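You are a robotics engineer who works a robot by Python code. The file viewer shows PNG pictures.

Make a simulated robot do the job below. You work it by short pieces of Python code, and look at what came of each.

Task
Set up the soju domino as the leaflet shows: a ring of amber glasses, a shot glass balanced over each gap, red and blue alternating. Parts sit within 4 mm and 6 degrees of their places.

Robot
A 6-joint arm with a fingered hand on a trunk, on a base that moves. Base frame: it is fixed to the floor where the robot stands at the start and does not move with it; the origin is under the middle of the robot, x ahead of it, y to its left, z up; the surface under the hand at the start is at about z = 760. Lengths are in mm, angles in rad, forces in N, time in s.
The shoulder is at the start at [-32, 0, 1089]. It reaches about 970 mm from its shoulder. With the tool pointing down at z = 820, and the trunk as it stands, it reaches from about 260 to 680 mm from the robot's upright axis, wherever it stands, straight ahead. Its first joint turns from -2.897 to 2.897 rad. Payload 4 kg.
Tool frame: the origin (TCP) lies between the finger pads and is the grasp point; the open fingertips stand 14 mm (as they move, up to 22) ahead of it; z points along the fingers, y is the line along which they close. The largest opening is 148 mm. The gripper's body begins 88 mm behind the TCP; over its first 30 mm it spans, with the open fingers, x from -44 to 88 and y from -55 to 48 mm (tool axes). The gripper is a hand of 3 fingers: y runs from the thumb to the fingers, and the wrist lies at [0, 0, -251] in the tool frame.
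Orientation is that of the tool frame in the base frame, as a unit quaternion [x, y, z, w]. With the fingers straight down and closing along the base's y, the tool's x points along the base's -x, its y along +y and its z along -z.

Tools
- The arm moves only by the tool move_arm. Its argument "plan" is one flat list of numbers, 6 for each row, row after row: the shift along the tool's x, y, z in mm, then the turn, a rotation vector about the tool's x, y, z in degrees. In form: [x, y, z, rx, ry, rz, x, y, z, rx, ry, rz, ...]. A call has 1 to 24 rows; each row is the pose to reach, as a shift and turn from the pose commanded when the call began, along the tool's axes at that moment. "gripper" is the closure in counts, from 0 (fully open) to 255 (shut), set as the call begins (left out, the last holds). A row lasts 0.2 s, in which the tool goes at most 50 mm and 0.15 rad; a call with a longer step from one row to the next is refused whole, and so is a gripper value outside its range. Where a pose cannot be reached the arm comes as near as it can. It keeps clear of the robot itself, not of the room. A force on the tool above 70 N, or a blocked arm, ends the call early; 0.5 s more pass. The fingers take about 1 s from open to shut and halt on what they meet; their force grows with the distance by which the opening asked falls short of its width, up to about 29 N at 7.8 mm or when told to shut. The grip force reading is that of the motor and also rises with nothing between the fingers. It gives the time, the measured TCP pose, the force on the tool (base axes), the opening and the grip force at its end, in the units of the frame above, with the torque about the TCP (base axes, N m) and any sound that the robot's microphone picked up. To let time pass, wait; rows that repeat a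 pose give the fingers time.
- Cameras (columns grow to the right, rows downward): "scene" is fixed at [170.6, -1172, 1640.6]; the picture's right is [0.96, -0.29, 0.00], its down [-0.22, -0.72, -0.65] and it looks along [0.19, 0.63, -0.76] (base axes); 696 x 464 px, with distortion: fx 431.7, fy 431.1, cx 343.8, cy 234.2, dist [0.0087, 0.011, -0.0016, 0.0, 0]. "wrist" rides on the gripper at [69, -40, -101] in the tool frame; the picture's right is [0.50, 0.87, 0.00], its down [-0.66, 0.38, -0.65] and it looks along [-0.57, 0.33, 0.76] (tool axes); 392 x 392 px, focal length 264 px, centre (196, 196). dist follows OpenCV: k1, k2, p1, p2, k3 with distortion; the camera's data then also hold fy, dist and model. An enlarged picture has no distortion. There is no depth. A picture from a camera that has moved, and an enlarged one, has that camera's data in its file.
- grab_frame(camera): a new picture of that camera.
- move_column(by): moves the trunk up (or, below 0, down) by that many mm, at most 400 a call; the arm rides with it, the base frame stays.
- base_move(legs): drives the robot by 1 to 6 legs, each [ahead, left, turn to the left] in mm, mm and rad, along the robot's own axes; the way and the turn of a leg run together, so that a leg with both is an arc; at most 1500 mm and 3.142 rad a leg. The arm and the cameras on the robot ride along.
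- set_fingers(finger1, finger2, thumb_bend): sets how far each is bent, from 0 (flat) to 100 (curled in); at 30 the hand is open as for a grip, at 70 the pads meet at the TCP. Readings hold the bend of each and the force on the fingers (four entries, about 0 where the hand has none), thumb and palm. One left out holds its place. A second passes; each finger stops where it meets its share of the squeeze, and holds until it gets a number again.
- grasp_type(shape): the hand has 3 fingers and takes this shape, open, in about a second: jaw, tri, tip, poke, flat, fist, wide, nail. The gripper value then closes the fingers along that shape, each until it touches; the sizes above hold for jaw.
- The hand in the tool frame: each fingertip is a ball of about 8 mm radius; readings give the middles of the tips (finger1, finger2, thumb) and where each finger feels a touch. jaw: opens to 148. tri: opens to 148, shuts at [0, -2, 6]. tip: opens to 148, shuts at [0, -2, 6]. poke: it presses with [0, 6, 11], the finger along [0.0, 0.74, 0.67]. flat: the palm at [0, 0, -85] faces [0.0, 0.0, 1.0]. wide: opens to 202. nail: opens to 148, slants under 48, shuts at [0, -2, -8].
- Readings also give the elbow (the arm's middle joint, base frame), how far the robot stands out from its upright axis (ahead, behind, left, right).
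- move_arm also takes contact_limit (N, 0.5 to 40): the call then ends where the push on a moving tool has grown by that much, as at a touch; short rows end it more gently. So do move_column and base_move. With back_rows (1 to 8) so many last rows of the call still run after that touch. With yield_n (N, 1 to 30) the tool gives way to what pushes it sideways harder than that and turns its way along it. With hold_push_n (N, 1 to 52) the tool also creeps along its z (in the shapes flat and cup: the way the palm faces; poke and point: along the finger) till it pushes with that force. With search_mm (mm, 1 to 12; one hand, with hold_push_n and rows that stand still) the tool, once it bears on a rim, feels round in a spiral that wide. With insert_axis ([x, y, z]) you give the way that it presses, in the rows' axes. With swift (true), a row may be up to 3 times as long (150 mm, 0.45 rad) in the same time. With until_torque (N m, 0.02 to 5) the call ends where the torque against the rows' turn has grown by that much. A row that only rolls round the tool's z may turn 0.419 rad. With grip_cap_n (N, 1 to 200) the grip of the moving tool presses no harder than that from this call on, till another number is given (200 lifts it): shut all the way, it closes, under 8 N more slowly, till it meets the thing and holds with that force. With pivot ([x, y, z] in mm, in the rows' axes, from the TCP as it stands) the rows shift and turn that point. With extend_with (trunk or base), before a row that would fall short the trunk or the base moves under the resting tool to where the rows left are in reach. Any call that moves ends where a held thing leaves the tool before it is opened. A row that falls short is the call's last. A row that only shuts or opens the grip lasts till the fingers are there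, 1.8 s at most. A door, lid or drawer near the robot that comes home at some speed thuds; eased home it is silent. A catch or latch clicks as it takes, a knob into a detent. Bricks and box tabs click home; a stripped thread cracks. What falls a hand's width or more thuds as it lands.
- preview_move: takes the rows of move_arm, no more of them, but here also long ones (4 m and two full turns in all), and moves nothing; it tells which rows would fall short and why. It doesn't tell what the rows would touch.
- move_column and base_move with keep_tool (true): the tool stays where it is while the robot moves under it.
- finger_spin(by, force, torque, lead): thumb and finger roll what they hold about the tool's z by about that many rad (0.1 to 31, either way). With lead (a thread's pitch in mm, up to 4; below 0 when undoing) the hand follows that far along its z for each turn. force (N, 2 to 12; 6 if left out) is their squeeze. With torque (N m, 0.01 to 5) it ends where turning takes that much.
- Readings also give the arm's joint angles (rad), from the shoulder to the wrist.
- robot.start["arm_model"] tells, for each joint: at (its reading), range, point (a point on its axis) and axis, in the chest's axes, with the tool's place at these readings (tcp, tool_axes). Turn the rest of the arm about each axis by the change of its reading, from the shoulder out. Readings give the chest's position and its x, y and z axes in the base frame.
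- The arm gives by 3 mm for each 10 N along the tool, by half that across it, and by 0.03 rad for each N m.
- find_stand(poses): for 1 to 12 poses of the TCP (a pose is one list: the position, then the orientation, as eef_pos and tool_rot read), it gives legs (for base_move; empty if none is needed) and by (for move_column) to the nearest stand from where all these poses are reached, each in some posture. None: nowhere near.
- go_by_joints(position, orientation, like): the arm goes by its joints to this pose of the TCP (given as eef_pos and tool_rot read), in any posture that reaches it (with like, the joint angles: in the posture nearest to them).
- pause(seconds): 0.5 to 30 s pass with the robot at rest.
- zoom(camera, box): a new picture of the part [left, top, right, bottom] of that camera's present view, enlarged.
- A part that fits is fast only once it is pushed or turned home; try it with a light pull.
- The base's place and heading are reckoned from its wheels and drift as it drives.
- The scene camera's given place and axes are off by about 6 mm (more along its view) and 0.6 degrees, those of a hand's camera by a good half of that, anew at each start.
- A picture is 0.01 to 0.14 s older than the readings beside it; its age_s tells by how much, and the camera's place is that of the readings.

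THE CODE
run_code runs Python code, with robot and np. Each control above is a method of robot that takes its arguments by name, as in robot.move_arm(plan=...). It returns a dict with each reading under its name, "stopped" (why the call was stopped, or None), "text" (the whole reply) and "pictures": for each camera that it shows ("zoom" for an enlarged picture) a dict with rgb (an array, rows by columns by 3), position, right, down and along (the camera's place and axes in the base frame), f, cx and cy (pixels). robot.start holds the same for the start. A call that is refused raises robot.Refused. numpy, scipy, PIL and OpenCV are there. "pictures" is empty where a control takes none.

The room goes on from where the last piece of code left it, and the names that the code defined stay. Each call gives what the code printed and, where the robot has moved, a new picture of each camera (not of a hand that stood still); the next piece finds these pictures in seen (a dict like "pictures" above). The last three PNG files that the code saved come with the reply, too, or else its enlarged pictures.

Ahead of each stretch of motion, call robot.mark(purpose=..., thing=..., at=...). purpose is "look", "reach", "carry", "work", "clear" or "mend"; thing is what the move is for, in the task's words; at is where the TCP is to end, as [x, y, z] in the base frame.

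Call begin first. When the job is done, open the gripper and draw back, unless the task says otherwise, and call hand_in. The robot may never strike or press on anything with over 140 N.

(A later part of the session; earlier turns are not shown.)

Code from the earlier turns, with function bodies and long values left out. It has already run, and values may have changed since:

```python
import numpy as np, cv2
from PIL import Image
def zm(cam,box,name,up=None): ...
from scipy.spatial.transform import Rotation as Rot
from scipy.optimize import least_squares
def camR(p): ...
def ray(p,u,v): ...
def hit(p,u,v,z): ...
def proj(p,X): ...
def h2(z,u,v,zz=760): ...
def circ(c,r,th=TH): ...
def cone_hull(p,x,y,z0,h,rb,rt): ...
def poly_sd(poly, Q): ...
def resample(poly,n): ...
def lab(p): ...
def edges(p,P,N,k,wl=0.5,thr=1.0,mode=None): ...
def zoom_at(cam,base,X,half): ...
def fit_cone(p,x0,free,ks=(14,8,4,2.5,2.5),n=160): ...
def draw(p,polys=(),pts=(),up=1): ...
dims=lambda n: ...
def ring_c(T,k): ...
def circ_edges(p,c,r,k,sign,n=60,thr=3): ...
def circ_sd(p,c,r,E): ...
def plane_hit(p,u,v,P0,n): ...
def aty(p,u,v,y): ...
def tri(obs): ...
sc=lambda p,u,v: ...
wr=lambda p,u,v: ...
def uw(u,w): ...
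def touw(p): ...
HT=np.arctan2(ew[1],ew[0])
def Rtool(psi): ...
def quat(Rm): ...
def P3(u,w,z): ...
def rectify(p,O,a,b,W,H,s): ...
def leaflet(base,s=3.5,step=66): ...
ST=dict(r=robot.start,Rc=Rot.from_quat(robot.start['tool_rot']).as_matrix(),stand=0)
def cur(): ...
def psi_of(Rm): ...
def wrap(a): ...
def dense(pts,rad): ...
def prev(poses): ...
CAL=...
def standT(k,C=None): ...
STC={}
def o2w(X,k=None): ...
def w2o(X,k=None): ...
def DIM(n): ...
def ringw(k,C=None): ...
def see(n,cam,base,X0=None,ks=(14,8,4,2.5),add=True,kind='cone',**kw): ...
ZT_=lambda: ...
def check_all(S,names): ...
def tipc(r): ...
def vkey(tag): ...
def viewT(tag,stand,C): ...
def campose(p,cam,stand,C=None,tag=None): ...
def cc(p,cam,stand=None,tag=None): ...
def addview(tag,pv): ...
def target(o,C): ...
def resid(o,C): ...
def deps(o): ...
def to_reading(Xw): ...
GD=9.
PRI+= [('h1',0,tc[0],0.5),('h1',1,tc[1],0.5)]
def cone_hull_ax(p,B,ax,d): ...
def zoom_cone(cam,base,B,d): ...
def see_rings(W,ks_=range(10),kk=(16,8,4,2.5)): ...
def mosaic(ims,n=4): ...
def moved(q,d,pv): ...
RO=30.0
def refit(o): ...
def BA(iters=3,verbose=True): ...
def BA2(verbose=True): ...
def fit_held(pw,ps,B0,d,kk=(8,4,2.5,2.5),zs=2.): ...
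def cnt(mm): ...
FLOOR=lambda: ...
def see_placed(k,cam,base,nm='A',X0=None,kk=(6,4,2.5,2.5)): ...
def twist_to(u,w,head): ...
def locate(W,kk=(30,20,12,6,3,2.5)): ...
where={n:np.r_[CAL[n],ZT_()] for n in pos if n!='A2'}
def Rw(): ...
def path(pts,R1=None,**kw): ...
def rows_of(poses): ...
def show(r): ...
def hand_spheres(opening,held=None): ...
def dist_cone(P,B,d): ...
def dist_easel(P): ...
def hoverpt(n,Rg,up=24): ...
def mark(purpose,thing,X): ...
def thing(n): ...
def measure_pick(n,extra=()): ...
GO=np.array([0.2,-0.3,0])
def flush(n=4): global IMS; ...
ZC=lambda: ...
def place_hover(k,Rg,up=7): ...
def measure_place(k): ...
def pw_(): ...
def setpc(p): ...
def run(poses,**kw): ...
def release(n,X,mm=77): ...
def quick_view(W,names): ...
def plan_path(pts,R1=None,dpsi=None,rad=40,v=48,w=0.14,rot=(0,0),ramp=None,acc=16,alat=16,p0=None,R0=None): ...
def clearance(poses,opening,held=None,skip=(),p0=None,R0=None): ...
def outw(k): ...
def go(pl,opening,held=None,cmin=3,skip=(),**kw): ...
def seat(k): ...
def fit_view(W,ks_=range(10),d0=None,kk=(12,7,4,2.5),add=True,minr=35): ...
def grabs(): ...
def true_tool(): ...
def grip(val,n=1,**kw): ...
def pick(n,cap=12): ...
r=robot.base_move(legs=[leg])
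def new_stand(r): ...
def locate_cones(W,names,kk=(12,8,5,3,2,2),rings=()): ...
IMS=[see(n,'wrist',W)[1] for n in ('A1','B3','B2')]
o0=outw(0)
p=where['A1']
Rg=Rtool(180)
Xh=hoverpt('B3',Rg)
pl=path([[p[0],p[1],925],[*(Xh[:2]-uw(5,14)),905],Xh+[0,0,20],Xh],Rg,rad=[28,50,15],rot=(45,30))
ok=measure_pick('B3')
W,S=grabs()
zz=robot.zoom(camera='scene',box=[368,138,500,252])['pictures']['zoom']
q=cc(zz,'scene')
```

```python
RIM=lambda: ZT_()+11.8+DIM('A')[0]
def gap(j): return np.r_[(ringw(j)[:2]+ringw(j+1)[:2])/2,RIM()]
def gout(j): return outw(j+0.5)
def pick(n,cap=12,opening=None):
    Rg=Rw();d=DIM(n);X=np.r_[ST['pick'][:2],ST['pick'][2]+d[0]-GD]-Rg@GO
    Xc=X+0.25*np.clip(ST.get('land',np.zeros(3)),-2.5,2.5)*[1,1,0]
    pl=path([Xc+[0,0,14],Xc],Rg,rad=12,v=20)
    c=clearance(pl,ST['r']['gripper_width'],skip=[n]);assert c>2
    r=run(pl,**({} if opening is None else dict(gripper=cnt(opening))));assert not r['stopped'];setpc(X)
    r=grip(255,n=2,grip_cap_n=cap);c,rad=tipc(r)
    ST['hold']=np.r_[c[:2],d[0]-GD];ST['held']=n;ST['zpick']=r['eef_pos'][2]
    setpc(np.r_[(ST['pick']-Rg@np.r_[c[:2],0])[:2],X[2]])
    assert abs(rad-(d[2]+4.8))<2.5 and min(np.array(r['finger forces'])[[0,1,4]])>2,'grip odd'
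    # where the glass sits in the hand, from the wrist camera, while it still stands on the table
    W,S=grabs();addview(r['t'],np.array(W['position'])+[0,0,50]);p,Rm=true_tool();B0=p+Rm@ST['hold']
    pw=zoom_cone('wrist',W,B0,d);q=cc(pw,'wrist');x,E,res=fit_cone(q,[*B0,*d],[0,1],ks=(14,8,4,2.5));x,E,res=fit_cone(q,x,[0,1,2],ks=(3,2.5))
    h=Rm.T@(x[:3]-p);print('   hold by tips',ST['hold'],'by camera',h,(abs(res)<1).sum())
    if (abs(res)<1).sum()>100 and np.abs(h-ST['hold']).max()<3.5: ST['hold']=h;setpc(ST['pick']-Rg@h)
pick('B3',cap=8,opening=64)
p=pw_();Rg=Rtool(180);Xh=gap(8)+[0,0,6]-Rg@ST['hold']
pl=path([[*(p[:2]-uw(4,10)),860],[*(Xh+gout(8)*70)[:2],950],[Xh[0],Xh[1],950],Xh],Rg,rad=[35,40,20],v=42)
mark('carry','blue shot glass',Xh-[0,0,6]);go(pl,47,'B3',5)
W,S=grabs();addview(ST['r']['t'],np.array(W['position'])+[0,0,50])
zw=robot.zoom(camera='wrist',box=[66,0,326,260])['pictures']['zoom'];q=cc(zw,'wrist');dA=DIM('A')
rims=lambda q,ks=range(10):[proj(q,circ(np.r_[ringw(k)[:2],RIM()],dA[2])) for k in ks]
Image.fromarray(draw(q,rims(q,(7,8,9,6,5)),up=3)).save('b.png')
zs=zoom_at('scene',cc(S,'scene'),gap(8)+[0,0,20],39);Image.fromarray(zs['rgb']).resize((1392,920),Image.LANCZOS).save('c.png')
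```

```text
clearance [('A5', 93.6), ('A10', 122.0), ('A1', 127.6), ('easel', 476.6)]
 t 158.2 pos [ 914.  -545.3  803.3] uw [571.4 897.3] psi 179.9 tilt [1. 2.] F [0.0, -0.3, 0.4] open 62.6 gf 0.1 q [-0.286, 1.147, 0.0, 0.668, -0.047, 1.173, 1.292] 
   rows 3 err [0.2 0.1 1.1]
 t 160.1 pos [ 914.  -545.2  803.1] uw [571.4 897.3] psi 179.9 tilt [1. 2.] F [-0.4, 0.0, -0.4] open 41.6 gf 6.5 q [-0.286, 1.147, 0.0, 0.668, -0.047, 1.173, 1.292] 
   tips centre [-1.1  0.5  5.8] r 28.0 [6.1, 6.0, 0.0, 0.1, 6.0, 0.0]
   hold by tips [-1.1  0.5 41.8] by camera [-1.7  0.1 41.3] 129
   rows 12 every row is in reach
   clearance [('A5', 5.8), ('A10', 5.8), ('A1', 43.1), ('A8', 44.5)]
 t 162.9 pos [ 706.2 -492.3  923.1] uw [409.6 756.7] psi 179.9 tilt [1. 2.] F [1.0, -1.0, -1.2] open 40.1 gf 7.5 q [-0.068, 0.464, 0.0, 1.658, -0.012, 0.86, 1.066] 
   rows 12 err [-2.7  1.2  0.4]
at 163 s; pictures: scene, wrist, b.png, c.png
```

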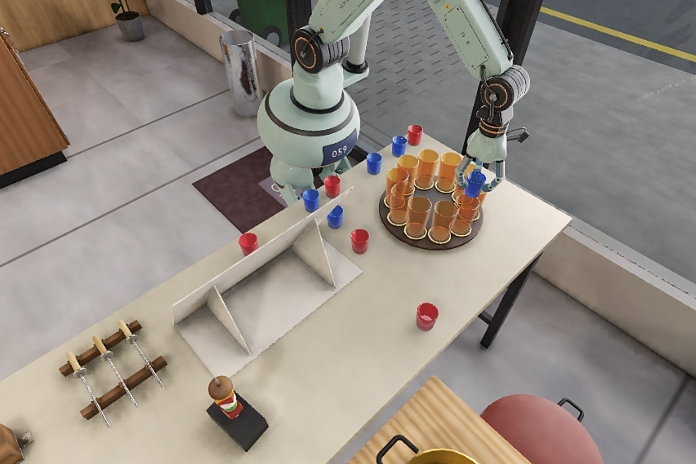

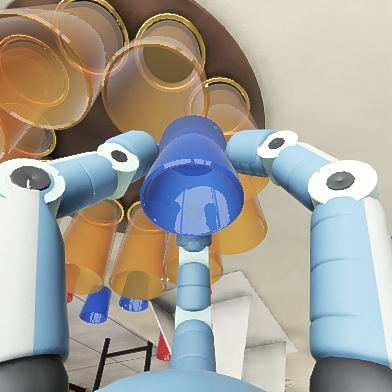

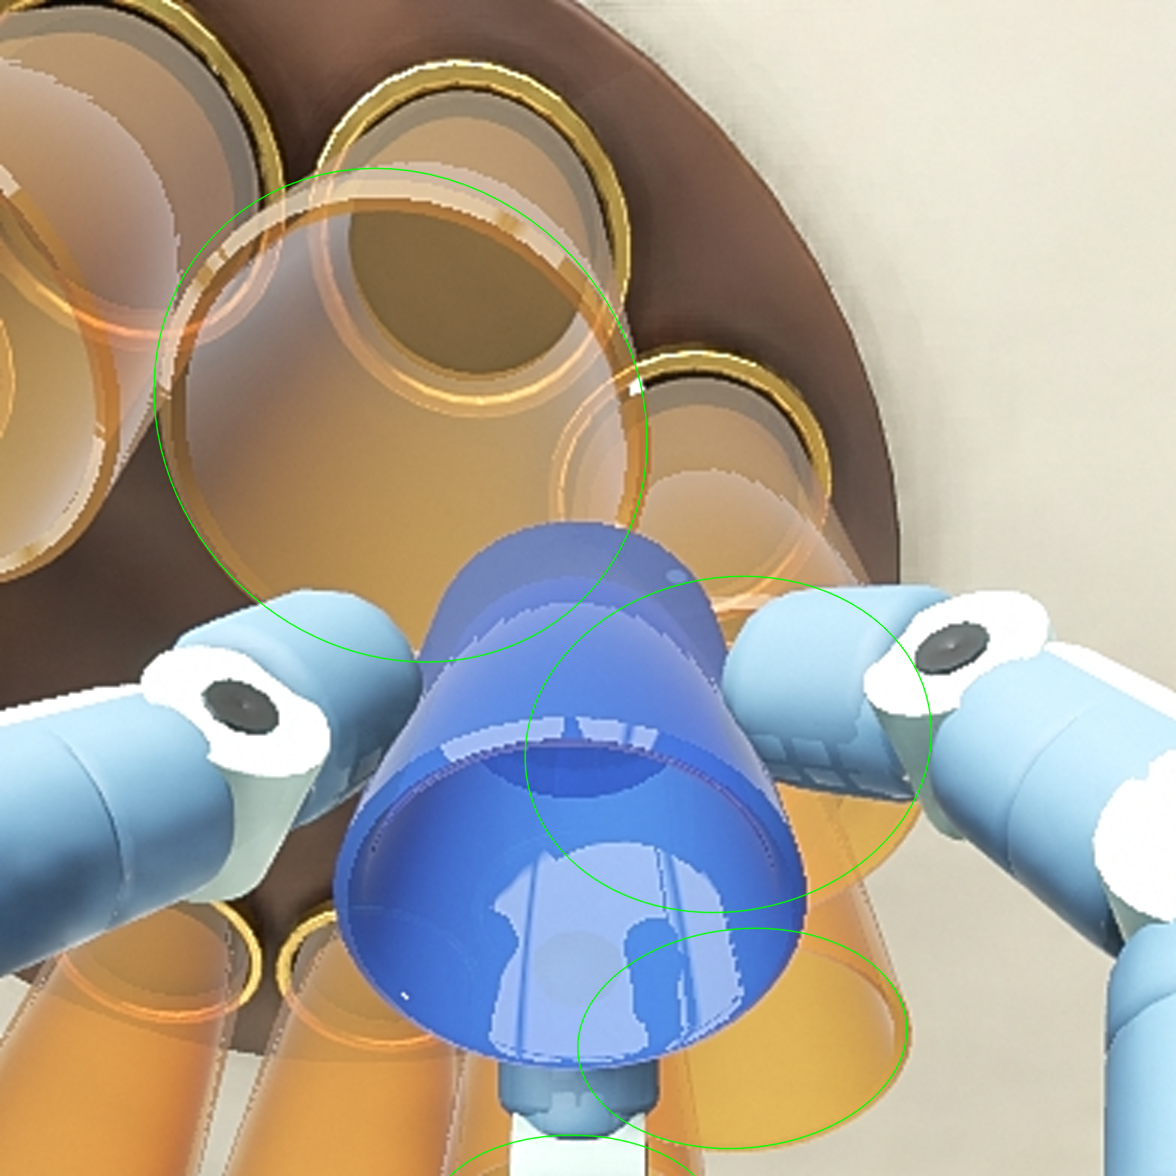

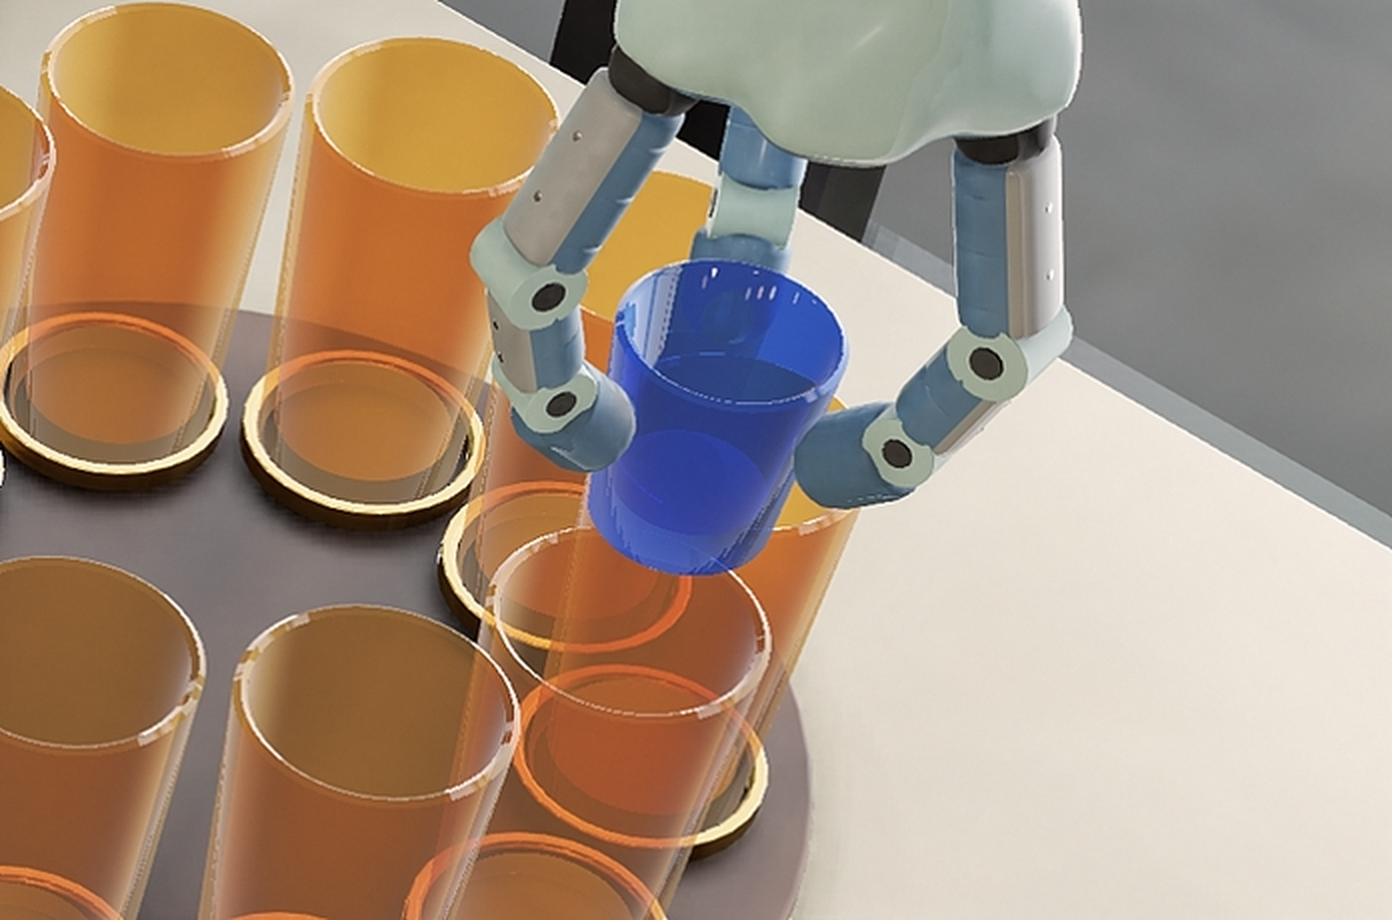

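```python
def scene_shot(S,n,X0,kk=(8,4,2.5,2.5)):
    d=DIM(n);p=zoom_cone('scene',S,X0,d);q=cc(p,'scene');x,E,res=fit_cone(q,[*X0,*d],[0,1],ks=kk);g=abs(res)<1
    return x[:3],int(g.sum()),draw(q,[cone_hull(q,*x)],[E[g]])[34:426,152:544]
def measure_gap(j):
    W,S=grabs();fit_view(W);quick_view(W,[]);n=ST['held']
    p,Rm=true_tool();B0=p+Rm@ST['hold'];d=DIM(n)
    x,Eh,ims=fit_held(zoom_cone('wrist',W,B0,d),zoom_cone('scene',S,B0,d),B0,d,zs=0.7);IMS.extend(ims);off=x[:3]-gap(j)
    print('   vs expected',x[:3]-B0,'OFFSET',off,'height by arm',ST['r']['eef_pos'][2]-ST['zpick']-(RIM()-ZT_()))
    ST['off']=off;ST['fit']=x
    return np.abs(x[:3]-B0).max()<3.5 and np.abs(off[:2]).max()<7 and off[2]>2 and np.abs(x[3:]).max()<5 and min(len(E) for E in Eh)>50
print(measure_gap(8));flush()
```

```text
rings [-0.02, 0.1, 0.06, 1.87, 0.64, 0.2] [(0, 38), (1, 43), (2, 35), (3, 8), (4, 39), (5, 12), (6, 1), (7, 4), (8, 40), (9, 52)]
   landing error [-1.9  1.   0.1]
held: bottom [705.52, -491.72, 881.21] tilt % [-1.24, -0.24] inl [154, 160]
   vs expected [ 0.  -0.1 -0.3] OFFSET [-1.8  1.   5.8] height by arm 5.080372088903459
True
at 163 s; pictures: a.png
```

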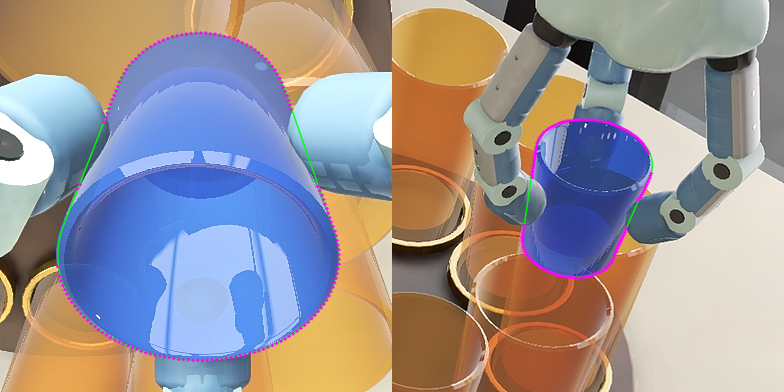

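```python
def set_down(j):
    off=ST['off'].copy();p=pw_();Rg=Rw();h=off[2];n=ST['held'];off[:2]-=0.2*np.clip(ST['land'][:2],-2.5,2.5)
    steps=([(0.85,(h-1.5)*0.6)] if h>3.5 else [])+[(1,h-1.5),(1,h),(1,h+1.2)]
    r=run([(p+np.r_[-off[:2]*f,-z],Rg) for f,z in steps],contact_limit=2.5)
    return check_down(j)
def check_down(j):
    n=ST['held'];W,S=grabs();fit_view(W);quick_view(W,[]);p,Rm=true_tool();B0=p+Rm@ST['hold'];d=DIM(n)
    x,Eh,ims=fit_held(zoom_cone('wrist',W,B0,d),zoom_cone('scene',S,B0,d),B0,d,zs=0.7);IMS.extend(ims)
    xs,g,im=scene_shot(S,n,gap(j));ST['off']=x[:3]-gap(j);ST['offs']=xs-gap(j)
    print('   DOWN two-view',ST['off'],'scene at rim height',ST['offs'][:2],g,'F',ST['r']['force'])
    return abs(ST['off'][2])<1.2 and np.linalg.norm(ST['off'][:2])<2.0
print(set_down(8));flush()
```

```text
t 164.4 pos [ 708.4 -493.   918.7] uw [411.2 758.3] psi 179.9 tilt [1. 2.] F [0.3, 0.4, 0.1] open 40.3 gf 8.1 q [-0.072, 0.475, 0.0, 1.653, -0.014, 0.853, 1.072] STOP stopped in row 4: the force on the tool changed by as much as was asked; the commanded pos
   rows 4 err [-0.   0.3  2.9]
   rings [-0.06, 0.12, 0.07, 1.27, 0.41, -0.17] [(0, 46), (1, 44), (2, 34), (3, 2), (4, 45), (5, 11), (6, 0), (7, 2), (8, 36), (9, 58)]
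   landing error [0. 0. 0.]
held: bottom [707.84, -492.55, 877.45] tilt % [-1.31, -0.41] inl [152, 161]
   DOWN two-view [0.5 0.1 2.1] scene at rim height [1.6 1.7] 128 F [0.3, 0.4, 0.1]
False
at 164 s; pictures: scene, wrist, a.png
```

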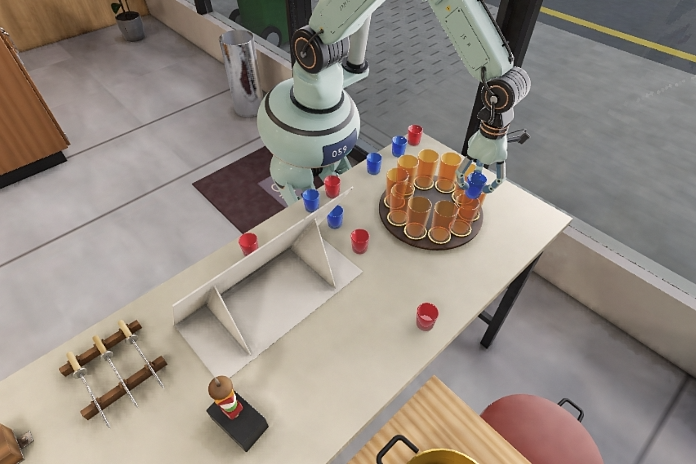

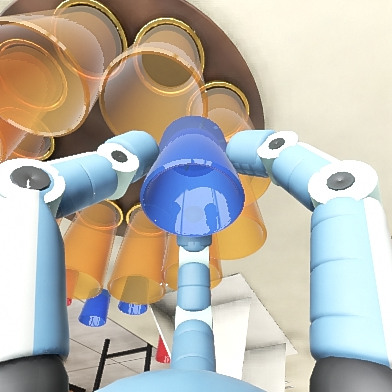

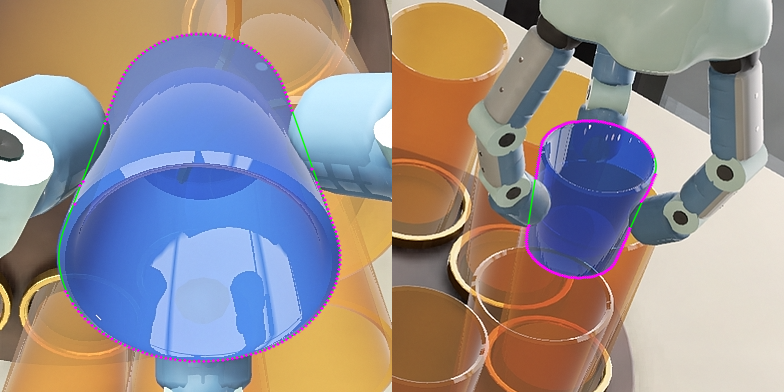

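```python
p=pw_();r=robot.pause(seconds=0.5);ST['r']=r;setpc(p);print(r['mean force'],r['eef_pos'])
W,S=grabs()
zs=zoom_at('scene',cc(S,'scene'),gap(8)+[0,0,5],39);Image.fromarray(zs['rgb'][130:330,200:500]).resize((1500,1000),Image.LANCZOS).save('c.png')
```

```text
[-0.08, -0.22, -0.17] [703.3, -503.2, 918.7]
at 165 s; pictures: scene, wrist, c.png
```

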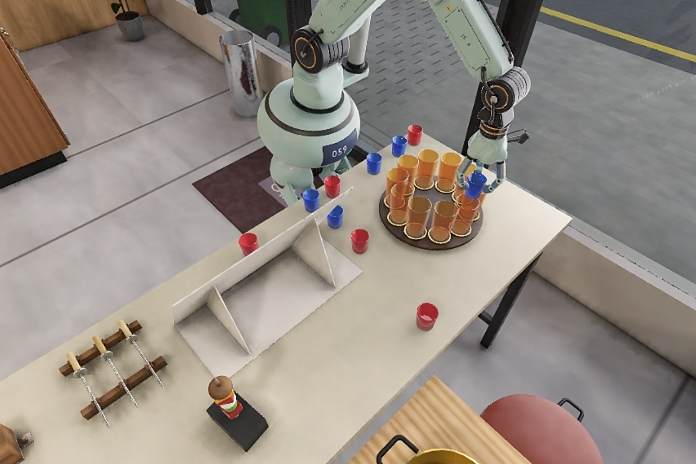

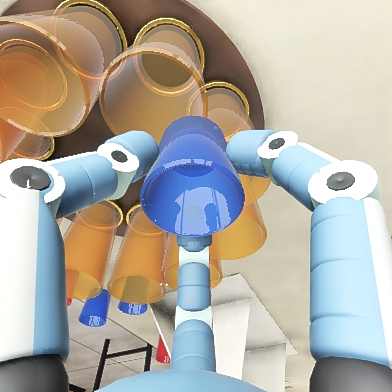

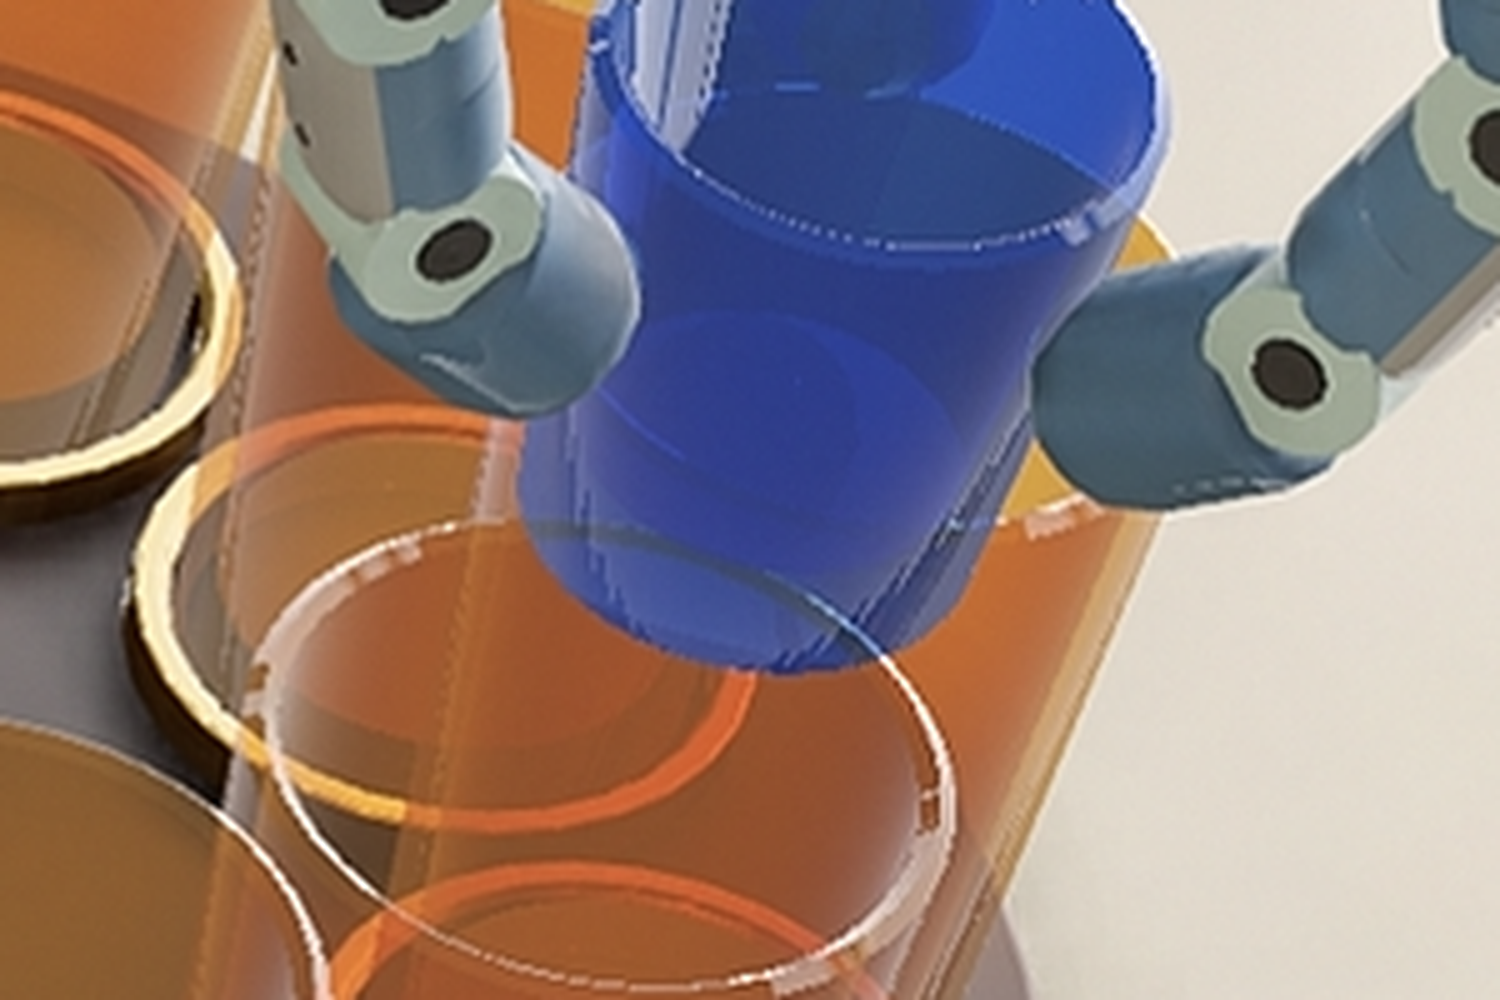

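```python
def release_shot(j,mm=64):
    n=ST['held'];release(n,gap(j),mm);W,S=grabs();fit_view(W);quick_view(W,[]);d=DIM(n);B0=gap(j)+[0,0,0.5]
    x,Eh,ims=fit_held(zoom_cone('wrist',W,B0,d),zoom_cone('scene',S,B0,d),B0,d,zs=2);IMS.extend(ims);where[n]=x[:3].copy()
    print('   RELEASED',n,'offset',x[:3]-gap(j));GAP_OF[n]=j
    return np.linalg.norm((x[:3]-gap(j))[:2])<2.8 and np.abs(x[3:]).max()<4
GAP_OF={}
ok=release_shot(8);assert ok
p=where['B3'];Rg=Rtool(180);Xh=hoverpt('B5',Rg)
pl=path([[p[0],p[1],975],P3(200,535,935),Xh+[0,0,35],Xh],Rg,rad=[28,50,25])
mark('reach','blue shot glass',Xh-[0,0,33]);go(pl,64)
ok=measure_pick('B5');print(ok)
W,S=grabs();xs,g,im=scene_shot(S,'B3',where['B3']);print(xs-gap(8),g);IMS.append(im);flush(5)
```

```text
t 166.2 pos [ 708.4 -493.   918.6] uw [411.2 758.3] psi 179.9 tilt [1. 2.] F [0.2, 0.3, -1.1] open 64.8 gf 0.1 q [-0.072, 0.475, 0.0, 1.655, -0.012, 0.853, 1.072] 
   tips centre [-0.9 -0.2  6.4] r 40.0 [0.1, 0.2, 0.0, 0.1, 0.0, 0.0]
   rings [-0.01, 0.1, 0.05, 1.14, 0.08, -0.18] [(0, 47), (1, 40), (2, 23), (3, 14), (4, 71), (5, 16), (6, 3), (7, 18), (8, 39), (9, 53)]
   landing error [-0. -0. -0.]
held: bottom [707.76, -492.55, 877.55] tilt % [-0.45, -0.19] inl [171, 192]
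   RELEASED B3 offset [0.4 0.1 2.1]
   rows 15 every row is in reach
   clearance [('B3', 6.5), ('B5', 15.4), ('A5', 29.7), ('A10', 29.7)]
 t 169.5 pos [ 366.  -390.8  834.5] uw [151.3 513.3] psi 179.9 tilt [1. 4.] F [-0.2, 0.5, 0.4] open 64.8 gf 0.1 q [0.654, 0.379, 0.0, 2.295, 0.286, 0.356, 0.073] 
   rows 15 err [-2.7 -1.3 -0.8]
   mount [ 68.8 -41.  -99.2]
   B5 scene d [-0.  -0.1] 97 wrist d [-1.1  0.6 -0.7] 160
   landing error [-0.9 -1.  -1.5]
   view [-0.02, -0.02, 0.01, 0.88, -0.52, 0.47] glass [ 368.9 -389.3  760.3] hand off [-0.7 -1.1]
True
[ 0.1 -0.2  2.1] 153
at 170 s; pictures: scene, wrist, a.png
```

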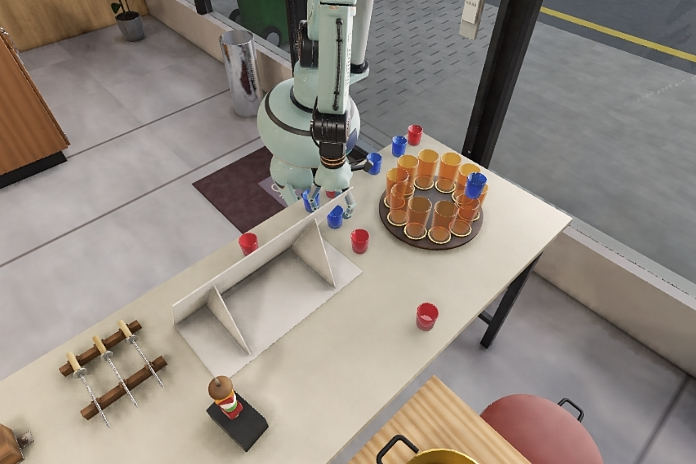

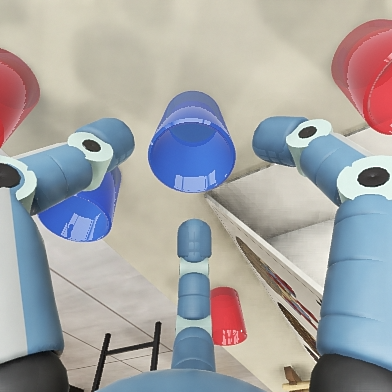

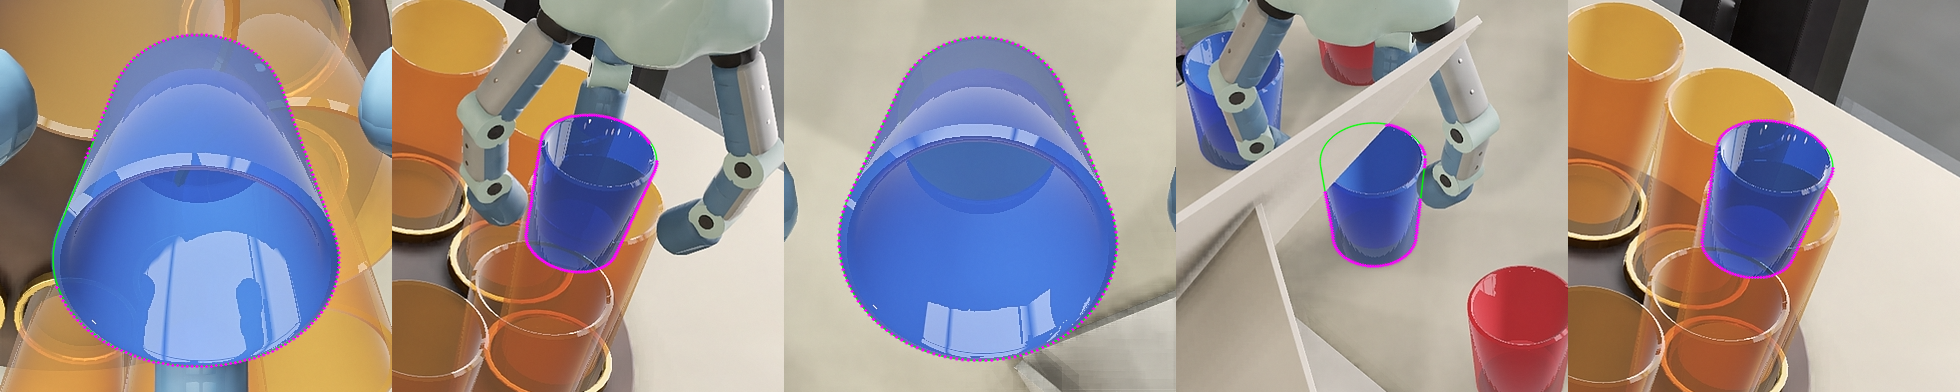

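```python
RIM=lambda: ZT_()+13.8+DIM('A')[0]
def check_down(j):
    n=ST['held'];W,S=grabs();fit_view(W);quick_view(W,[]);p,Rm=true_tool();B0=p+Rm@ST['hold'];d=DIM(n)
    x,Eh,ims=fit_held(zoom_cone('wrist',W,B0,d),zoom_cone('scene',S,B0,d),B0,d,zs=0.7);IMS.extend(ims)
    xs,g,im=scene_shot(S,n,gap(j));ST['off']=x[:3]-gap(j);ST['offs']=xs-gap(j)
    print('   DOWN two-view',ST['off'],'scene at rim height',ST['offs'][:2],g,'F',ST['r']['force'])
    return abs(ST['off'][2])<1.2 and np.linalg.norm(ST['off'][:2])<2.2
def set_down(j):
    off=ST['off'].copy();p=pw_();Rg=Rw();h=off[2];n=ST['held'];off[:2]-=0.2*np.clip(ST['land'][:2],-2.5,2.5)
    steps=([(0.85,(h-1.5)*0.6)] if h>3.5 else [])+[(1,h-1.5),(1,h),(1,h+1.5)]
    r=run([(p+np.r_[-off[:2]*f,-z],Rg) for f,z in steps],contact_limit=2.5)
    return check_down(j)
pick('B5',cap=8)
p=pw_();Rg=Rtool(180);Xh=gap(6)+[0,0,6]-Rg@ST['hold']
pl=path([[*(p[:2]+uw(6,0)),880],P3(215,590,950),[Xh[0],Xh[1],952],Xh],Rg,rad=[40,50,20],v=42)
mark('carry','blue shot glass',Xh-[0,0,6]);go(pl,47,'B5',5)
ok=measure_gap(6);print(ok)
if ok: print(set_down(6))
flush()
```

```text
clearance [('easel', 20.3), ('R2', 28.1), ('R3', 39.8), ('B4', 44.6)]
 t 170.5 pos [ 368.  -389.9  802.1] uw [153.5 513.4] psi 179.9 tilt [1. 2.] F [0.5, -0.4, 0.0] open 64.8 gf 0.0 q [0.646, 0.466, 0.0, 2.29, 0.365, 0.276, -0.002] 
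   rows 3 err [-0.4 -0.2 -0. ]
 t 172.2 pos [ 368.  -389.8  802.2] uw [153.6 513.3] psi 179.9 tilt [1. 2.] F [0.3, 0.1, 0.5] open 42.0 gf 8.1 q [0.646, 0.466, 0.0, 2.292, 0.367, 0.274, -0.003] 
   tips centre [-0.9 -0.6  5.6] r 28.2 [6.9, 6.4, 0.0, 0.0, 6.5, 0.1]
   hold by tips [-0.9 -0.6 41.8] by camera [-0.4 -1.4 42.1] 138
   rows 12 every row is in reach
   clearance [('A9', 8.5), ('A8', 8.5), ('easel', 25.0), ('A6', 28.8)]
 t 175.0 pos [ 591.  -506.2  926. ] uw [300.5 717.4] psi 179.9 tilt [1. 2.] F [0.4, -0.5, -1.1] open 42.3 gf 8.1 q [0.152, 0.384, 0.0, 1.799, 0.035, 0.801, 0.817] 
   rows 12 err [-0.9  0.8  0.5]
   rings [-0.22, -0.02, 0.01, 1.42, 0.8, 1.06] [(3, 31), (4, 49), (5, 36), (6, 43), (7, 63)]
   landing error [0.  1.9 0. ]
held: bottom [592.57, -503.93, 883.59] tilt % [0.65, 0.62] inl [175, 164]
   vs expected [ 0.2 -0.3  0.2] OFFSET [0.2 1.7 6.2] height by arm 6.880372088903414
True
 t 176.7 pos [ 591.6 -506.3  919.5] uw [301.  717.7] psi 179.9 tilt [1. 2.] F [0.2, 1.0, 0.0] open 42.4 gf 7.7 q [0.155, 0.398, 0.0, 1.798, 0.038, 0.789, 0.812] STOP stopped in row 4: the force on the tool changed by as much as was asked; the commanded pos
   rows 4 err [-0.1  0.1  1.7]
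   rings [-0.09, -1.04, 0.11, -4.16, 0.06, 3.08] [(4, 49), (5, 42), (6, 42), (7, 71)]
   landing error [0. 0. 0.]
held: bottom [592.19, -505.92, 877.2] tilt % [0.22, 0.27] inl [176, 153]
   DOWN two-view [-0.1 -0.3 -0.2] scene at rim height [-0.1 -0.8] 126 F [0.2, 1.0, 0.0]
True
at 177 s; pictures: scene, wrist, a.png
```

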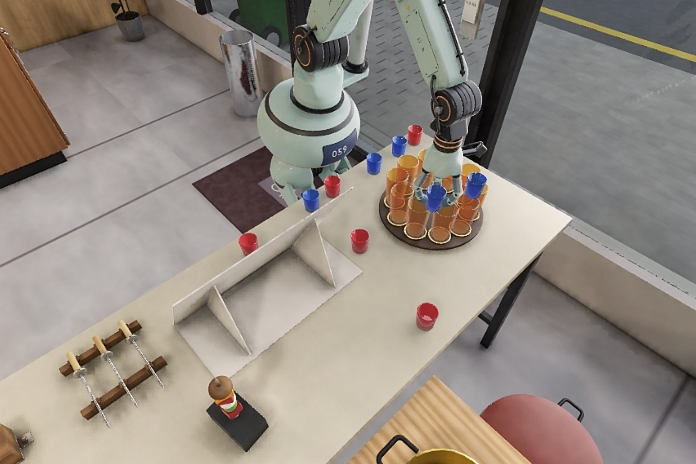

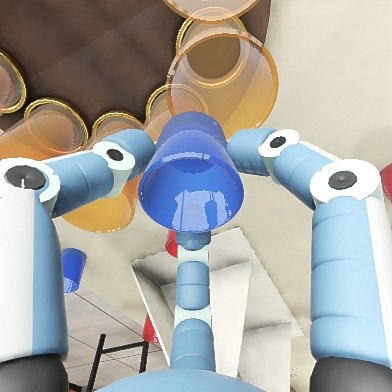

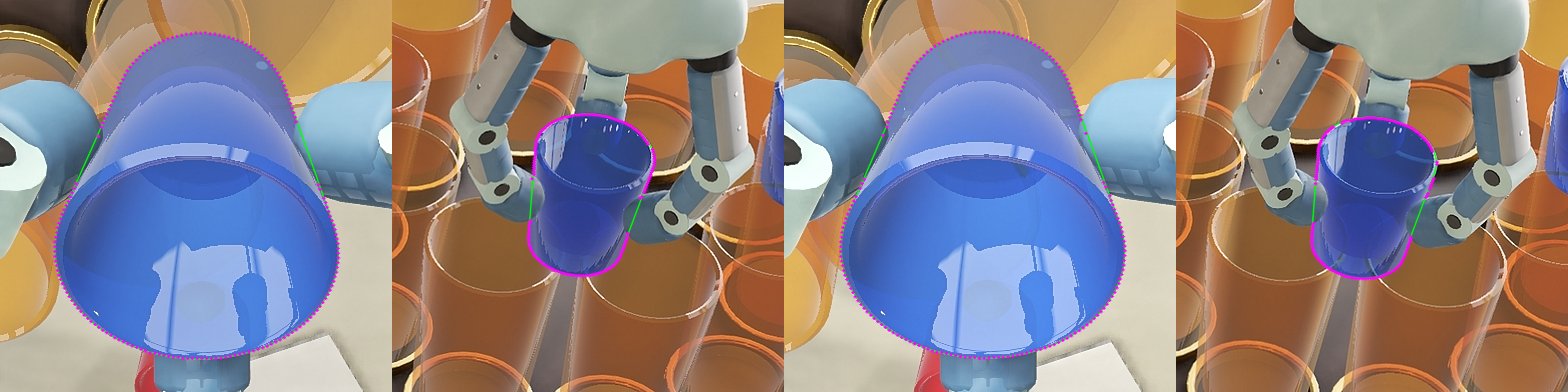

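```python
ok=release_shot(6);assert ok
p=where['B5'];Rg=Rtool(180);Xh=hoverpt('B4',Rg)
pl=path([[p[0],p[1],972],P3(185,500,935),Xh+[0,0,35],Xh],Rg,rad=[28,60,25])
mark('reach','blue shot glass',Xh-[0,0,33]);go(pl,64)
ok=measure_pick('B4');print(ok);assert ok
pick('B4',cap=8)
p=pw_();Xh=gap(4)+[0,0,6]-Rg@ST['hold']
pl=path([[*(p[:2]+uw(0,4)),885],[*(Xh+gout(4)*80)[:2],952],[Xh[0],Xh[1],952],Xh],Rg,rad=[40,45,20],v=42)
mark('carry','blue shot glass',Xh-[0,0,6]);go(pl,47,'B4',5)
ok=measure_gap(4);print(ok)
if ok: print(set_down(4))
flush()
```

```text
t 177.8 pos [ 591.6 -506.3  919.2] uw [301.  717.7] psi 179.9 tilt [1. 2.] F [0.3, -0.3, -0.3] open 65.0 gf 0.1 q [0.154, 0.398, 0.0, 1.798, 0.037, 0.789, 0.813] 
   tips centre [0.4 0.3 5.8] r 39.4 [0.0, 0.1, 0.1, 0.0, 0.0, 0.0]
   rings [-0.06, -0.01, 0.09, 1.07, -0.2, 1.34] [(4, 40), (5, 33), (6, 44), (7, 59)]
   landing error [ 0.1 -0.  -0.3]
held: bottom [592.3, -505.93, 877.24] tilt % [0.12, 0.19] inl [200, 190]
   RELEASED B5 offset [-0.  -0.3 -0.2]
   rows 14 every row is in reach
   clearance [('B5', 6.7), ('B4', 15.4), ('R3', 25.3), ('A8', 29.6)]
 t 181.0 pos [ 321.4 -311.1  837.2] uw [147.3 422.1] psi 179.9 tilt [1. 4.] F [0.8, 0.1, 0.1] open 65.0 gf 0.0 q [0.853, 0.314, 0.0, 2.494, 0.494, 0.26, -0.335] 
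   rows 14 err [-0.9 -0.1  1.9]
   mount [ 67.5 -40.5 -99.4]
   B4 scene d [-0.1 -0.3] 125 wrist d [-1.5  0.9 -0.4] 160
   landing error [-0.   0.2  1.1]
   view [-0.03, -0.03, 0.02, 1.27, -0.8, 0.25] glass [ 322.5 -310.8  760.3] hand off [0.  0.2]
True
   clearance [('R3', 15.9), ('easel', 63.3), ('R2', 106.3), ('A2', 109.3)]
 t 182.0 pos [ 321.7 -310.5  801.7] uw [147.8 421.7] psi 179.9 tilt [1. 2.] F [-0.8, -1.3, 0.4] open 65.0 gf 0.0 q [0.84, 0.428, 0.0, 2.489, 0.792, 0.169, -0.628] 
   rows 3 err [-0.5  0.4 -0.5]
 t 183.8 pos [ 321.6 -310.6  801.6] uw [147.7 421.7] psi 179.9 tilt [1. 2.] F [0.4, 0.3, 0.0] open 42.3 gf 8.6 q [0.84, 0.428, 0.0, 2.489, 0.794, 0.169, -0.63] 
   tips centre [-0.9 -0.6  5.4] r 28.1 [6.4, 6.0, 0.0, 0.0, 6.5, 0.0]
   hold by tips [-0.9 -0.6 41.8] by camera [-0.9 -1.6 41.6] 94
   rows 12 every row is in reach
   clearance [('A2', 7.9), ('A6', 8.3), ('R3', 19.9), ('B5', 42.0)]
 t 186.7 pos [ 544.1 -400.5  925.3] uw [306.1 601.9] psi 179.9 tilt [1. 2.] F [-0.4, -0.6, -0.8] open 42.3 gf 8.0 q [0.185, 0.157, 0.0, 2.197, 0.052, 0.632, 0.768] 
   rows 12 err [-0.9  0.7  0.1]
   rings [0.03, 0.63, 0.08, 4.47, 0.13, 0.48] [(3, 25), (4, 74), (5, 69), (6, 49)]
   landing error [0.1 0.4 0.1]
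held: bottom [544.84, -398.93, 883.9] tilt % [1.34, -0.77] inl [176, 164]
   vs expected [0.2 0.8 0.4] OFFSET [0.4 1.3 6.5] height by arm 6.780372088903391
True
 t 188.1 pos [ 544.4 -401.6  918.7] uw [305.9 603. ] psi 179.9 tilt [1. 2.] F [-0.5, 0.8, 1.4] open 42.3 gf 7.6 q [0.187, 0.173, 0.0, 2.199, 0.054, 0.613, 0.763] STOP stopped in row 4: the force on the tool changed by as much as was asked; the commanded pos
   rows 4 err [-0.3  0.4  1.4]
   rings [0.03, 0.61, -0.11, 4.09, -0.58, 0.51] [(3, 33), (4, 77), (5, 66), (6, 46)]
   landing error [0. 0. 0.]
held: bottom [544.62, -400.33, 877.16] tilt % [0.13, -0.32] inl [173, 165]
   DOWN two-view [ 0.2 -0.1 -0.2] scene at rim height [ 0.1 -0.6] 131 F [-0.5, 0.8, 1.4]
True
at 188 s; pictures: scene, wrist, a.png
```

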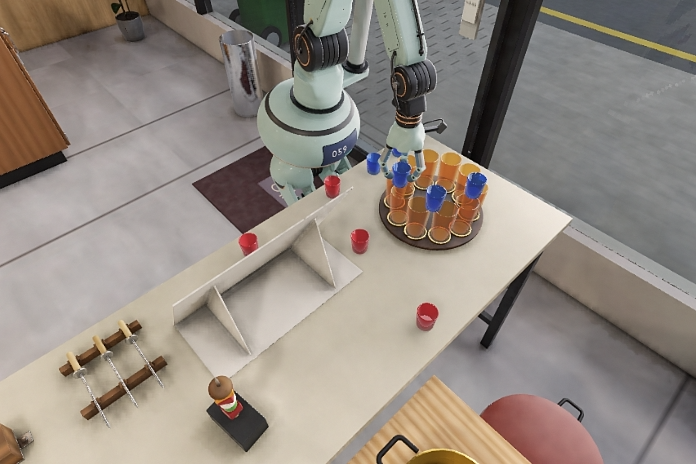

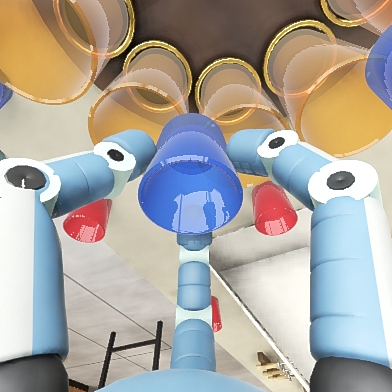

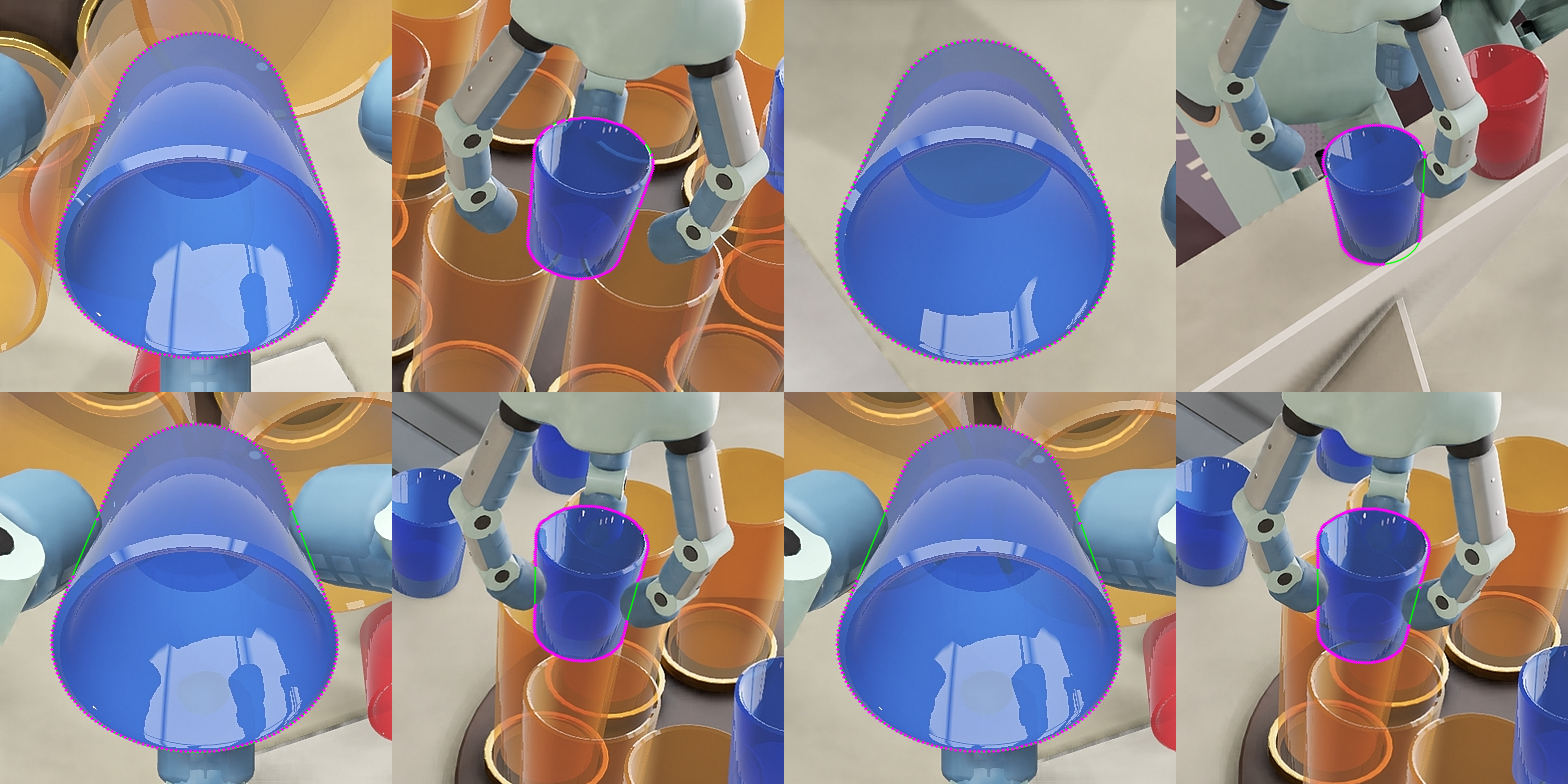

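```python
ok=release_shot(4);assert ok
p=where['B4'];Rg=Rtool(180)
pl=path([[p[0],p[1],972],P3(375,520,960)],Rg,rad=[28])
mark('reach','blue shot glass',where['B2']+[0,0,42]);go(pl,64)
leg=twist_to(70,207,HT);leg[2]=0.;print(leg)
r=robot.base_move(legs=[leg],keep_tool=True);ST['r']=r;print(r['text'])
print(touw(o2w(np.r_[r['robot x, y, heading'][:2],0])))
new_stand(r);W,S=grabs();flush()
Image.fromarray(locate_cones(W,['B2','R3'],rings=(3,4,5))).save('b.png')
```

```text
t 189.1 pos [ 544.4 -401.6  918.5] uw [305.9 603. ] psi 179.9 tilt [1. 2.] F [-0.4, -0.6, 0.3] open 64.8 gf 0.0 q [0.187, 0.173, 0.0, 2.199, 0.054, 0.613, 0.763] 
   tips centre [ 0.6 -0.5  5.4] r 39.8 [0.1, 0.0, 0.0, 0.1, 0.0, 0.1]
   rings [0.02, 0.59, -0.11, 4.0, -0.56, 0.5] [(3, 32), (4, 75), (5, 67), (6, 46)]
   landing error [ 0.  -0.  -0.2]
held: bottom [544.63, -400.31, 877.19] tilt % [0.1, 0.01] inl [200, 200]
   RELEASED B4 offset [ 0.2 -0.1 -0.2]
   rows 7 every row is in reach
   clearance [('B4', 7.0), ('A2', 28.8), ('A6', 29.2), ('B5', 31.1)]
 t 190.9 pos [ 567.9 -295.4  959.8] uw [374.5 518.8] psi 179.9 tilt [ 2. -1.] F [-0.3, -0.3, -0.7] open 64.7 gf 0.0 q [-0.005, -0.113, 0.0, 2.438, -0.002, 0.656, 0.997] 
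   rows 7 err [-0.4  0.6 -0.2]
[-48.95702384816138, -303.7233927688962, 0.0]
t: 197.8
eef_pos: [555.9, -306.9, 960.4]
tool_rot: [0.963, -0.268, 0.0, -0.001]
force: [-0.2, 0.0, -0.6]
wrist_torque: [-0.01, 0.04, -0.02]
gripper_width: 64.7
grasp_force: 0.0
shape: jaw
bend: [53.0, 53.0, 52.0]
finger forces: [0.0, 0.1, 0.0, 0.0, 0.0, 0.0]
fingertips: [[34.6, 20.5, 6.2], [-35.1, 19.8, 6.0], [-0.3, -40.3, 5.8]]
joint angles: [-0.757, 0.284, 0.0, 1.918, -0.148, 0.827, 1.841]
elbow: [288.8, -227.1, 1417.0]
trunk travel left (down, up): [-241.0, 76.0]
robot x, y, heading: [142.3, -155.5, -1.127]
stands out: [388.0, 297.0, 403.0, 260.0]
chest position: [120.8, -100.3, 1094.3]
chest axes: [[0.4272, -0.8899, -0.1599], [0.9015, 0.4329, -0.0003], [0.0695, -0.144, 0.9871]]
stops so far: 1
[ 55.8 202.5]
locate [ 2.2 -1.   0. ] 250 282
at 198 s; pictures: scene, wrist, a.png, b.png
```

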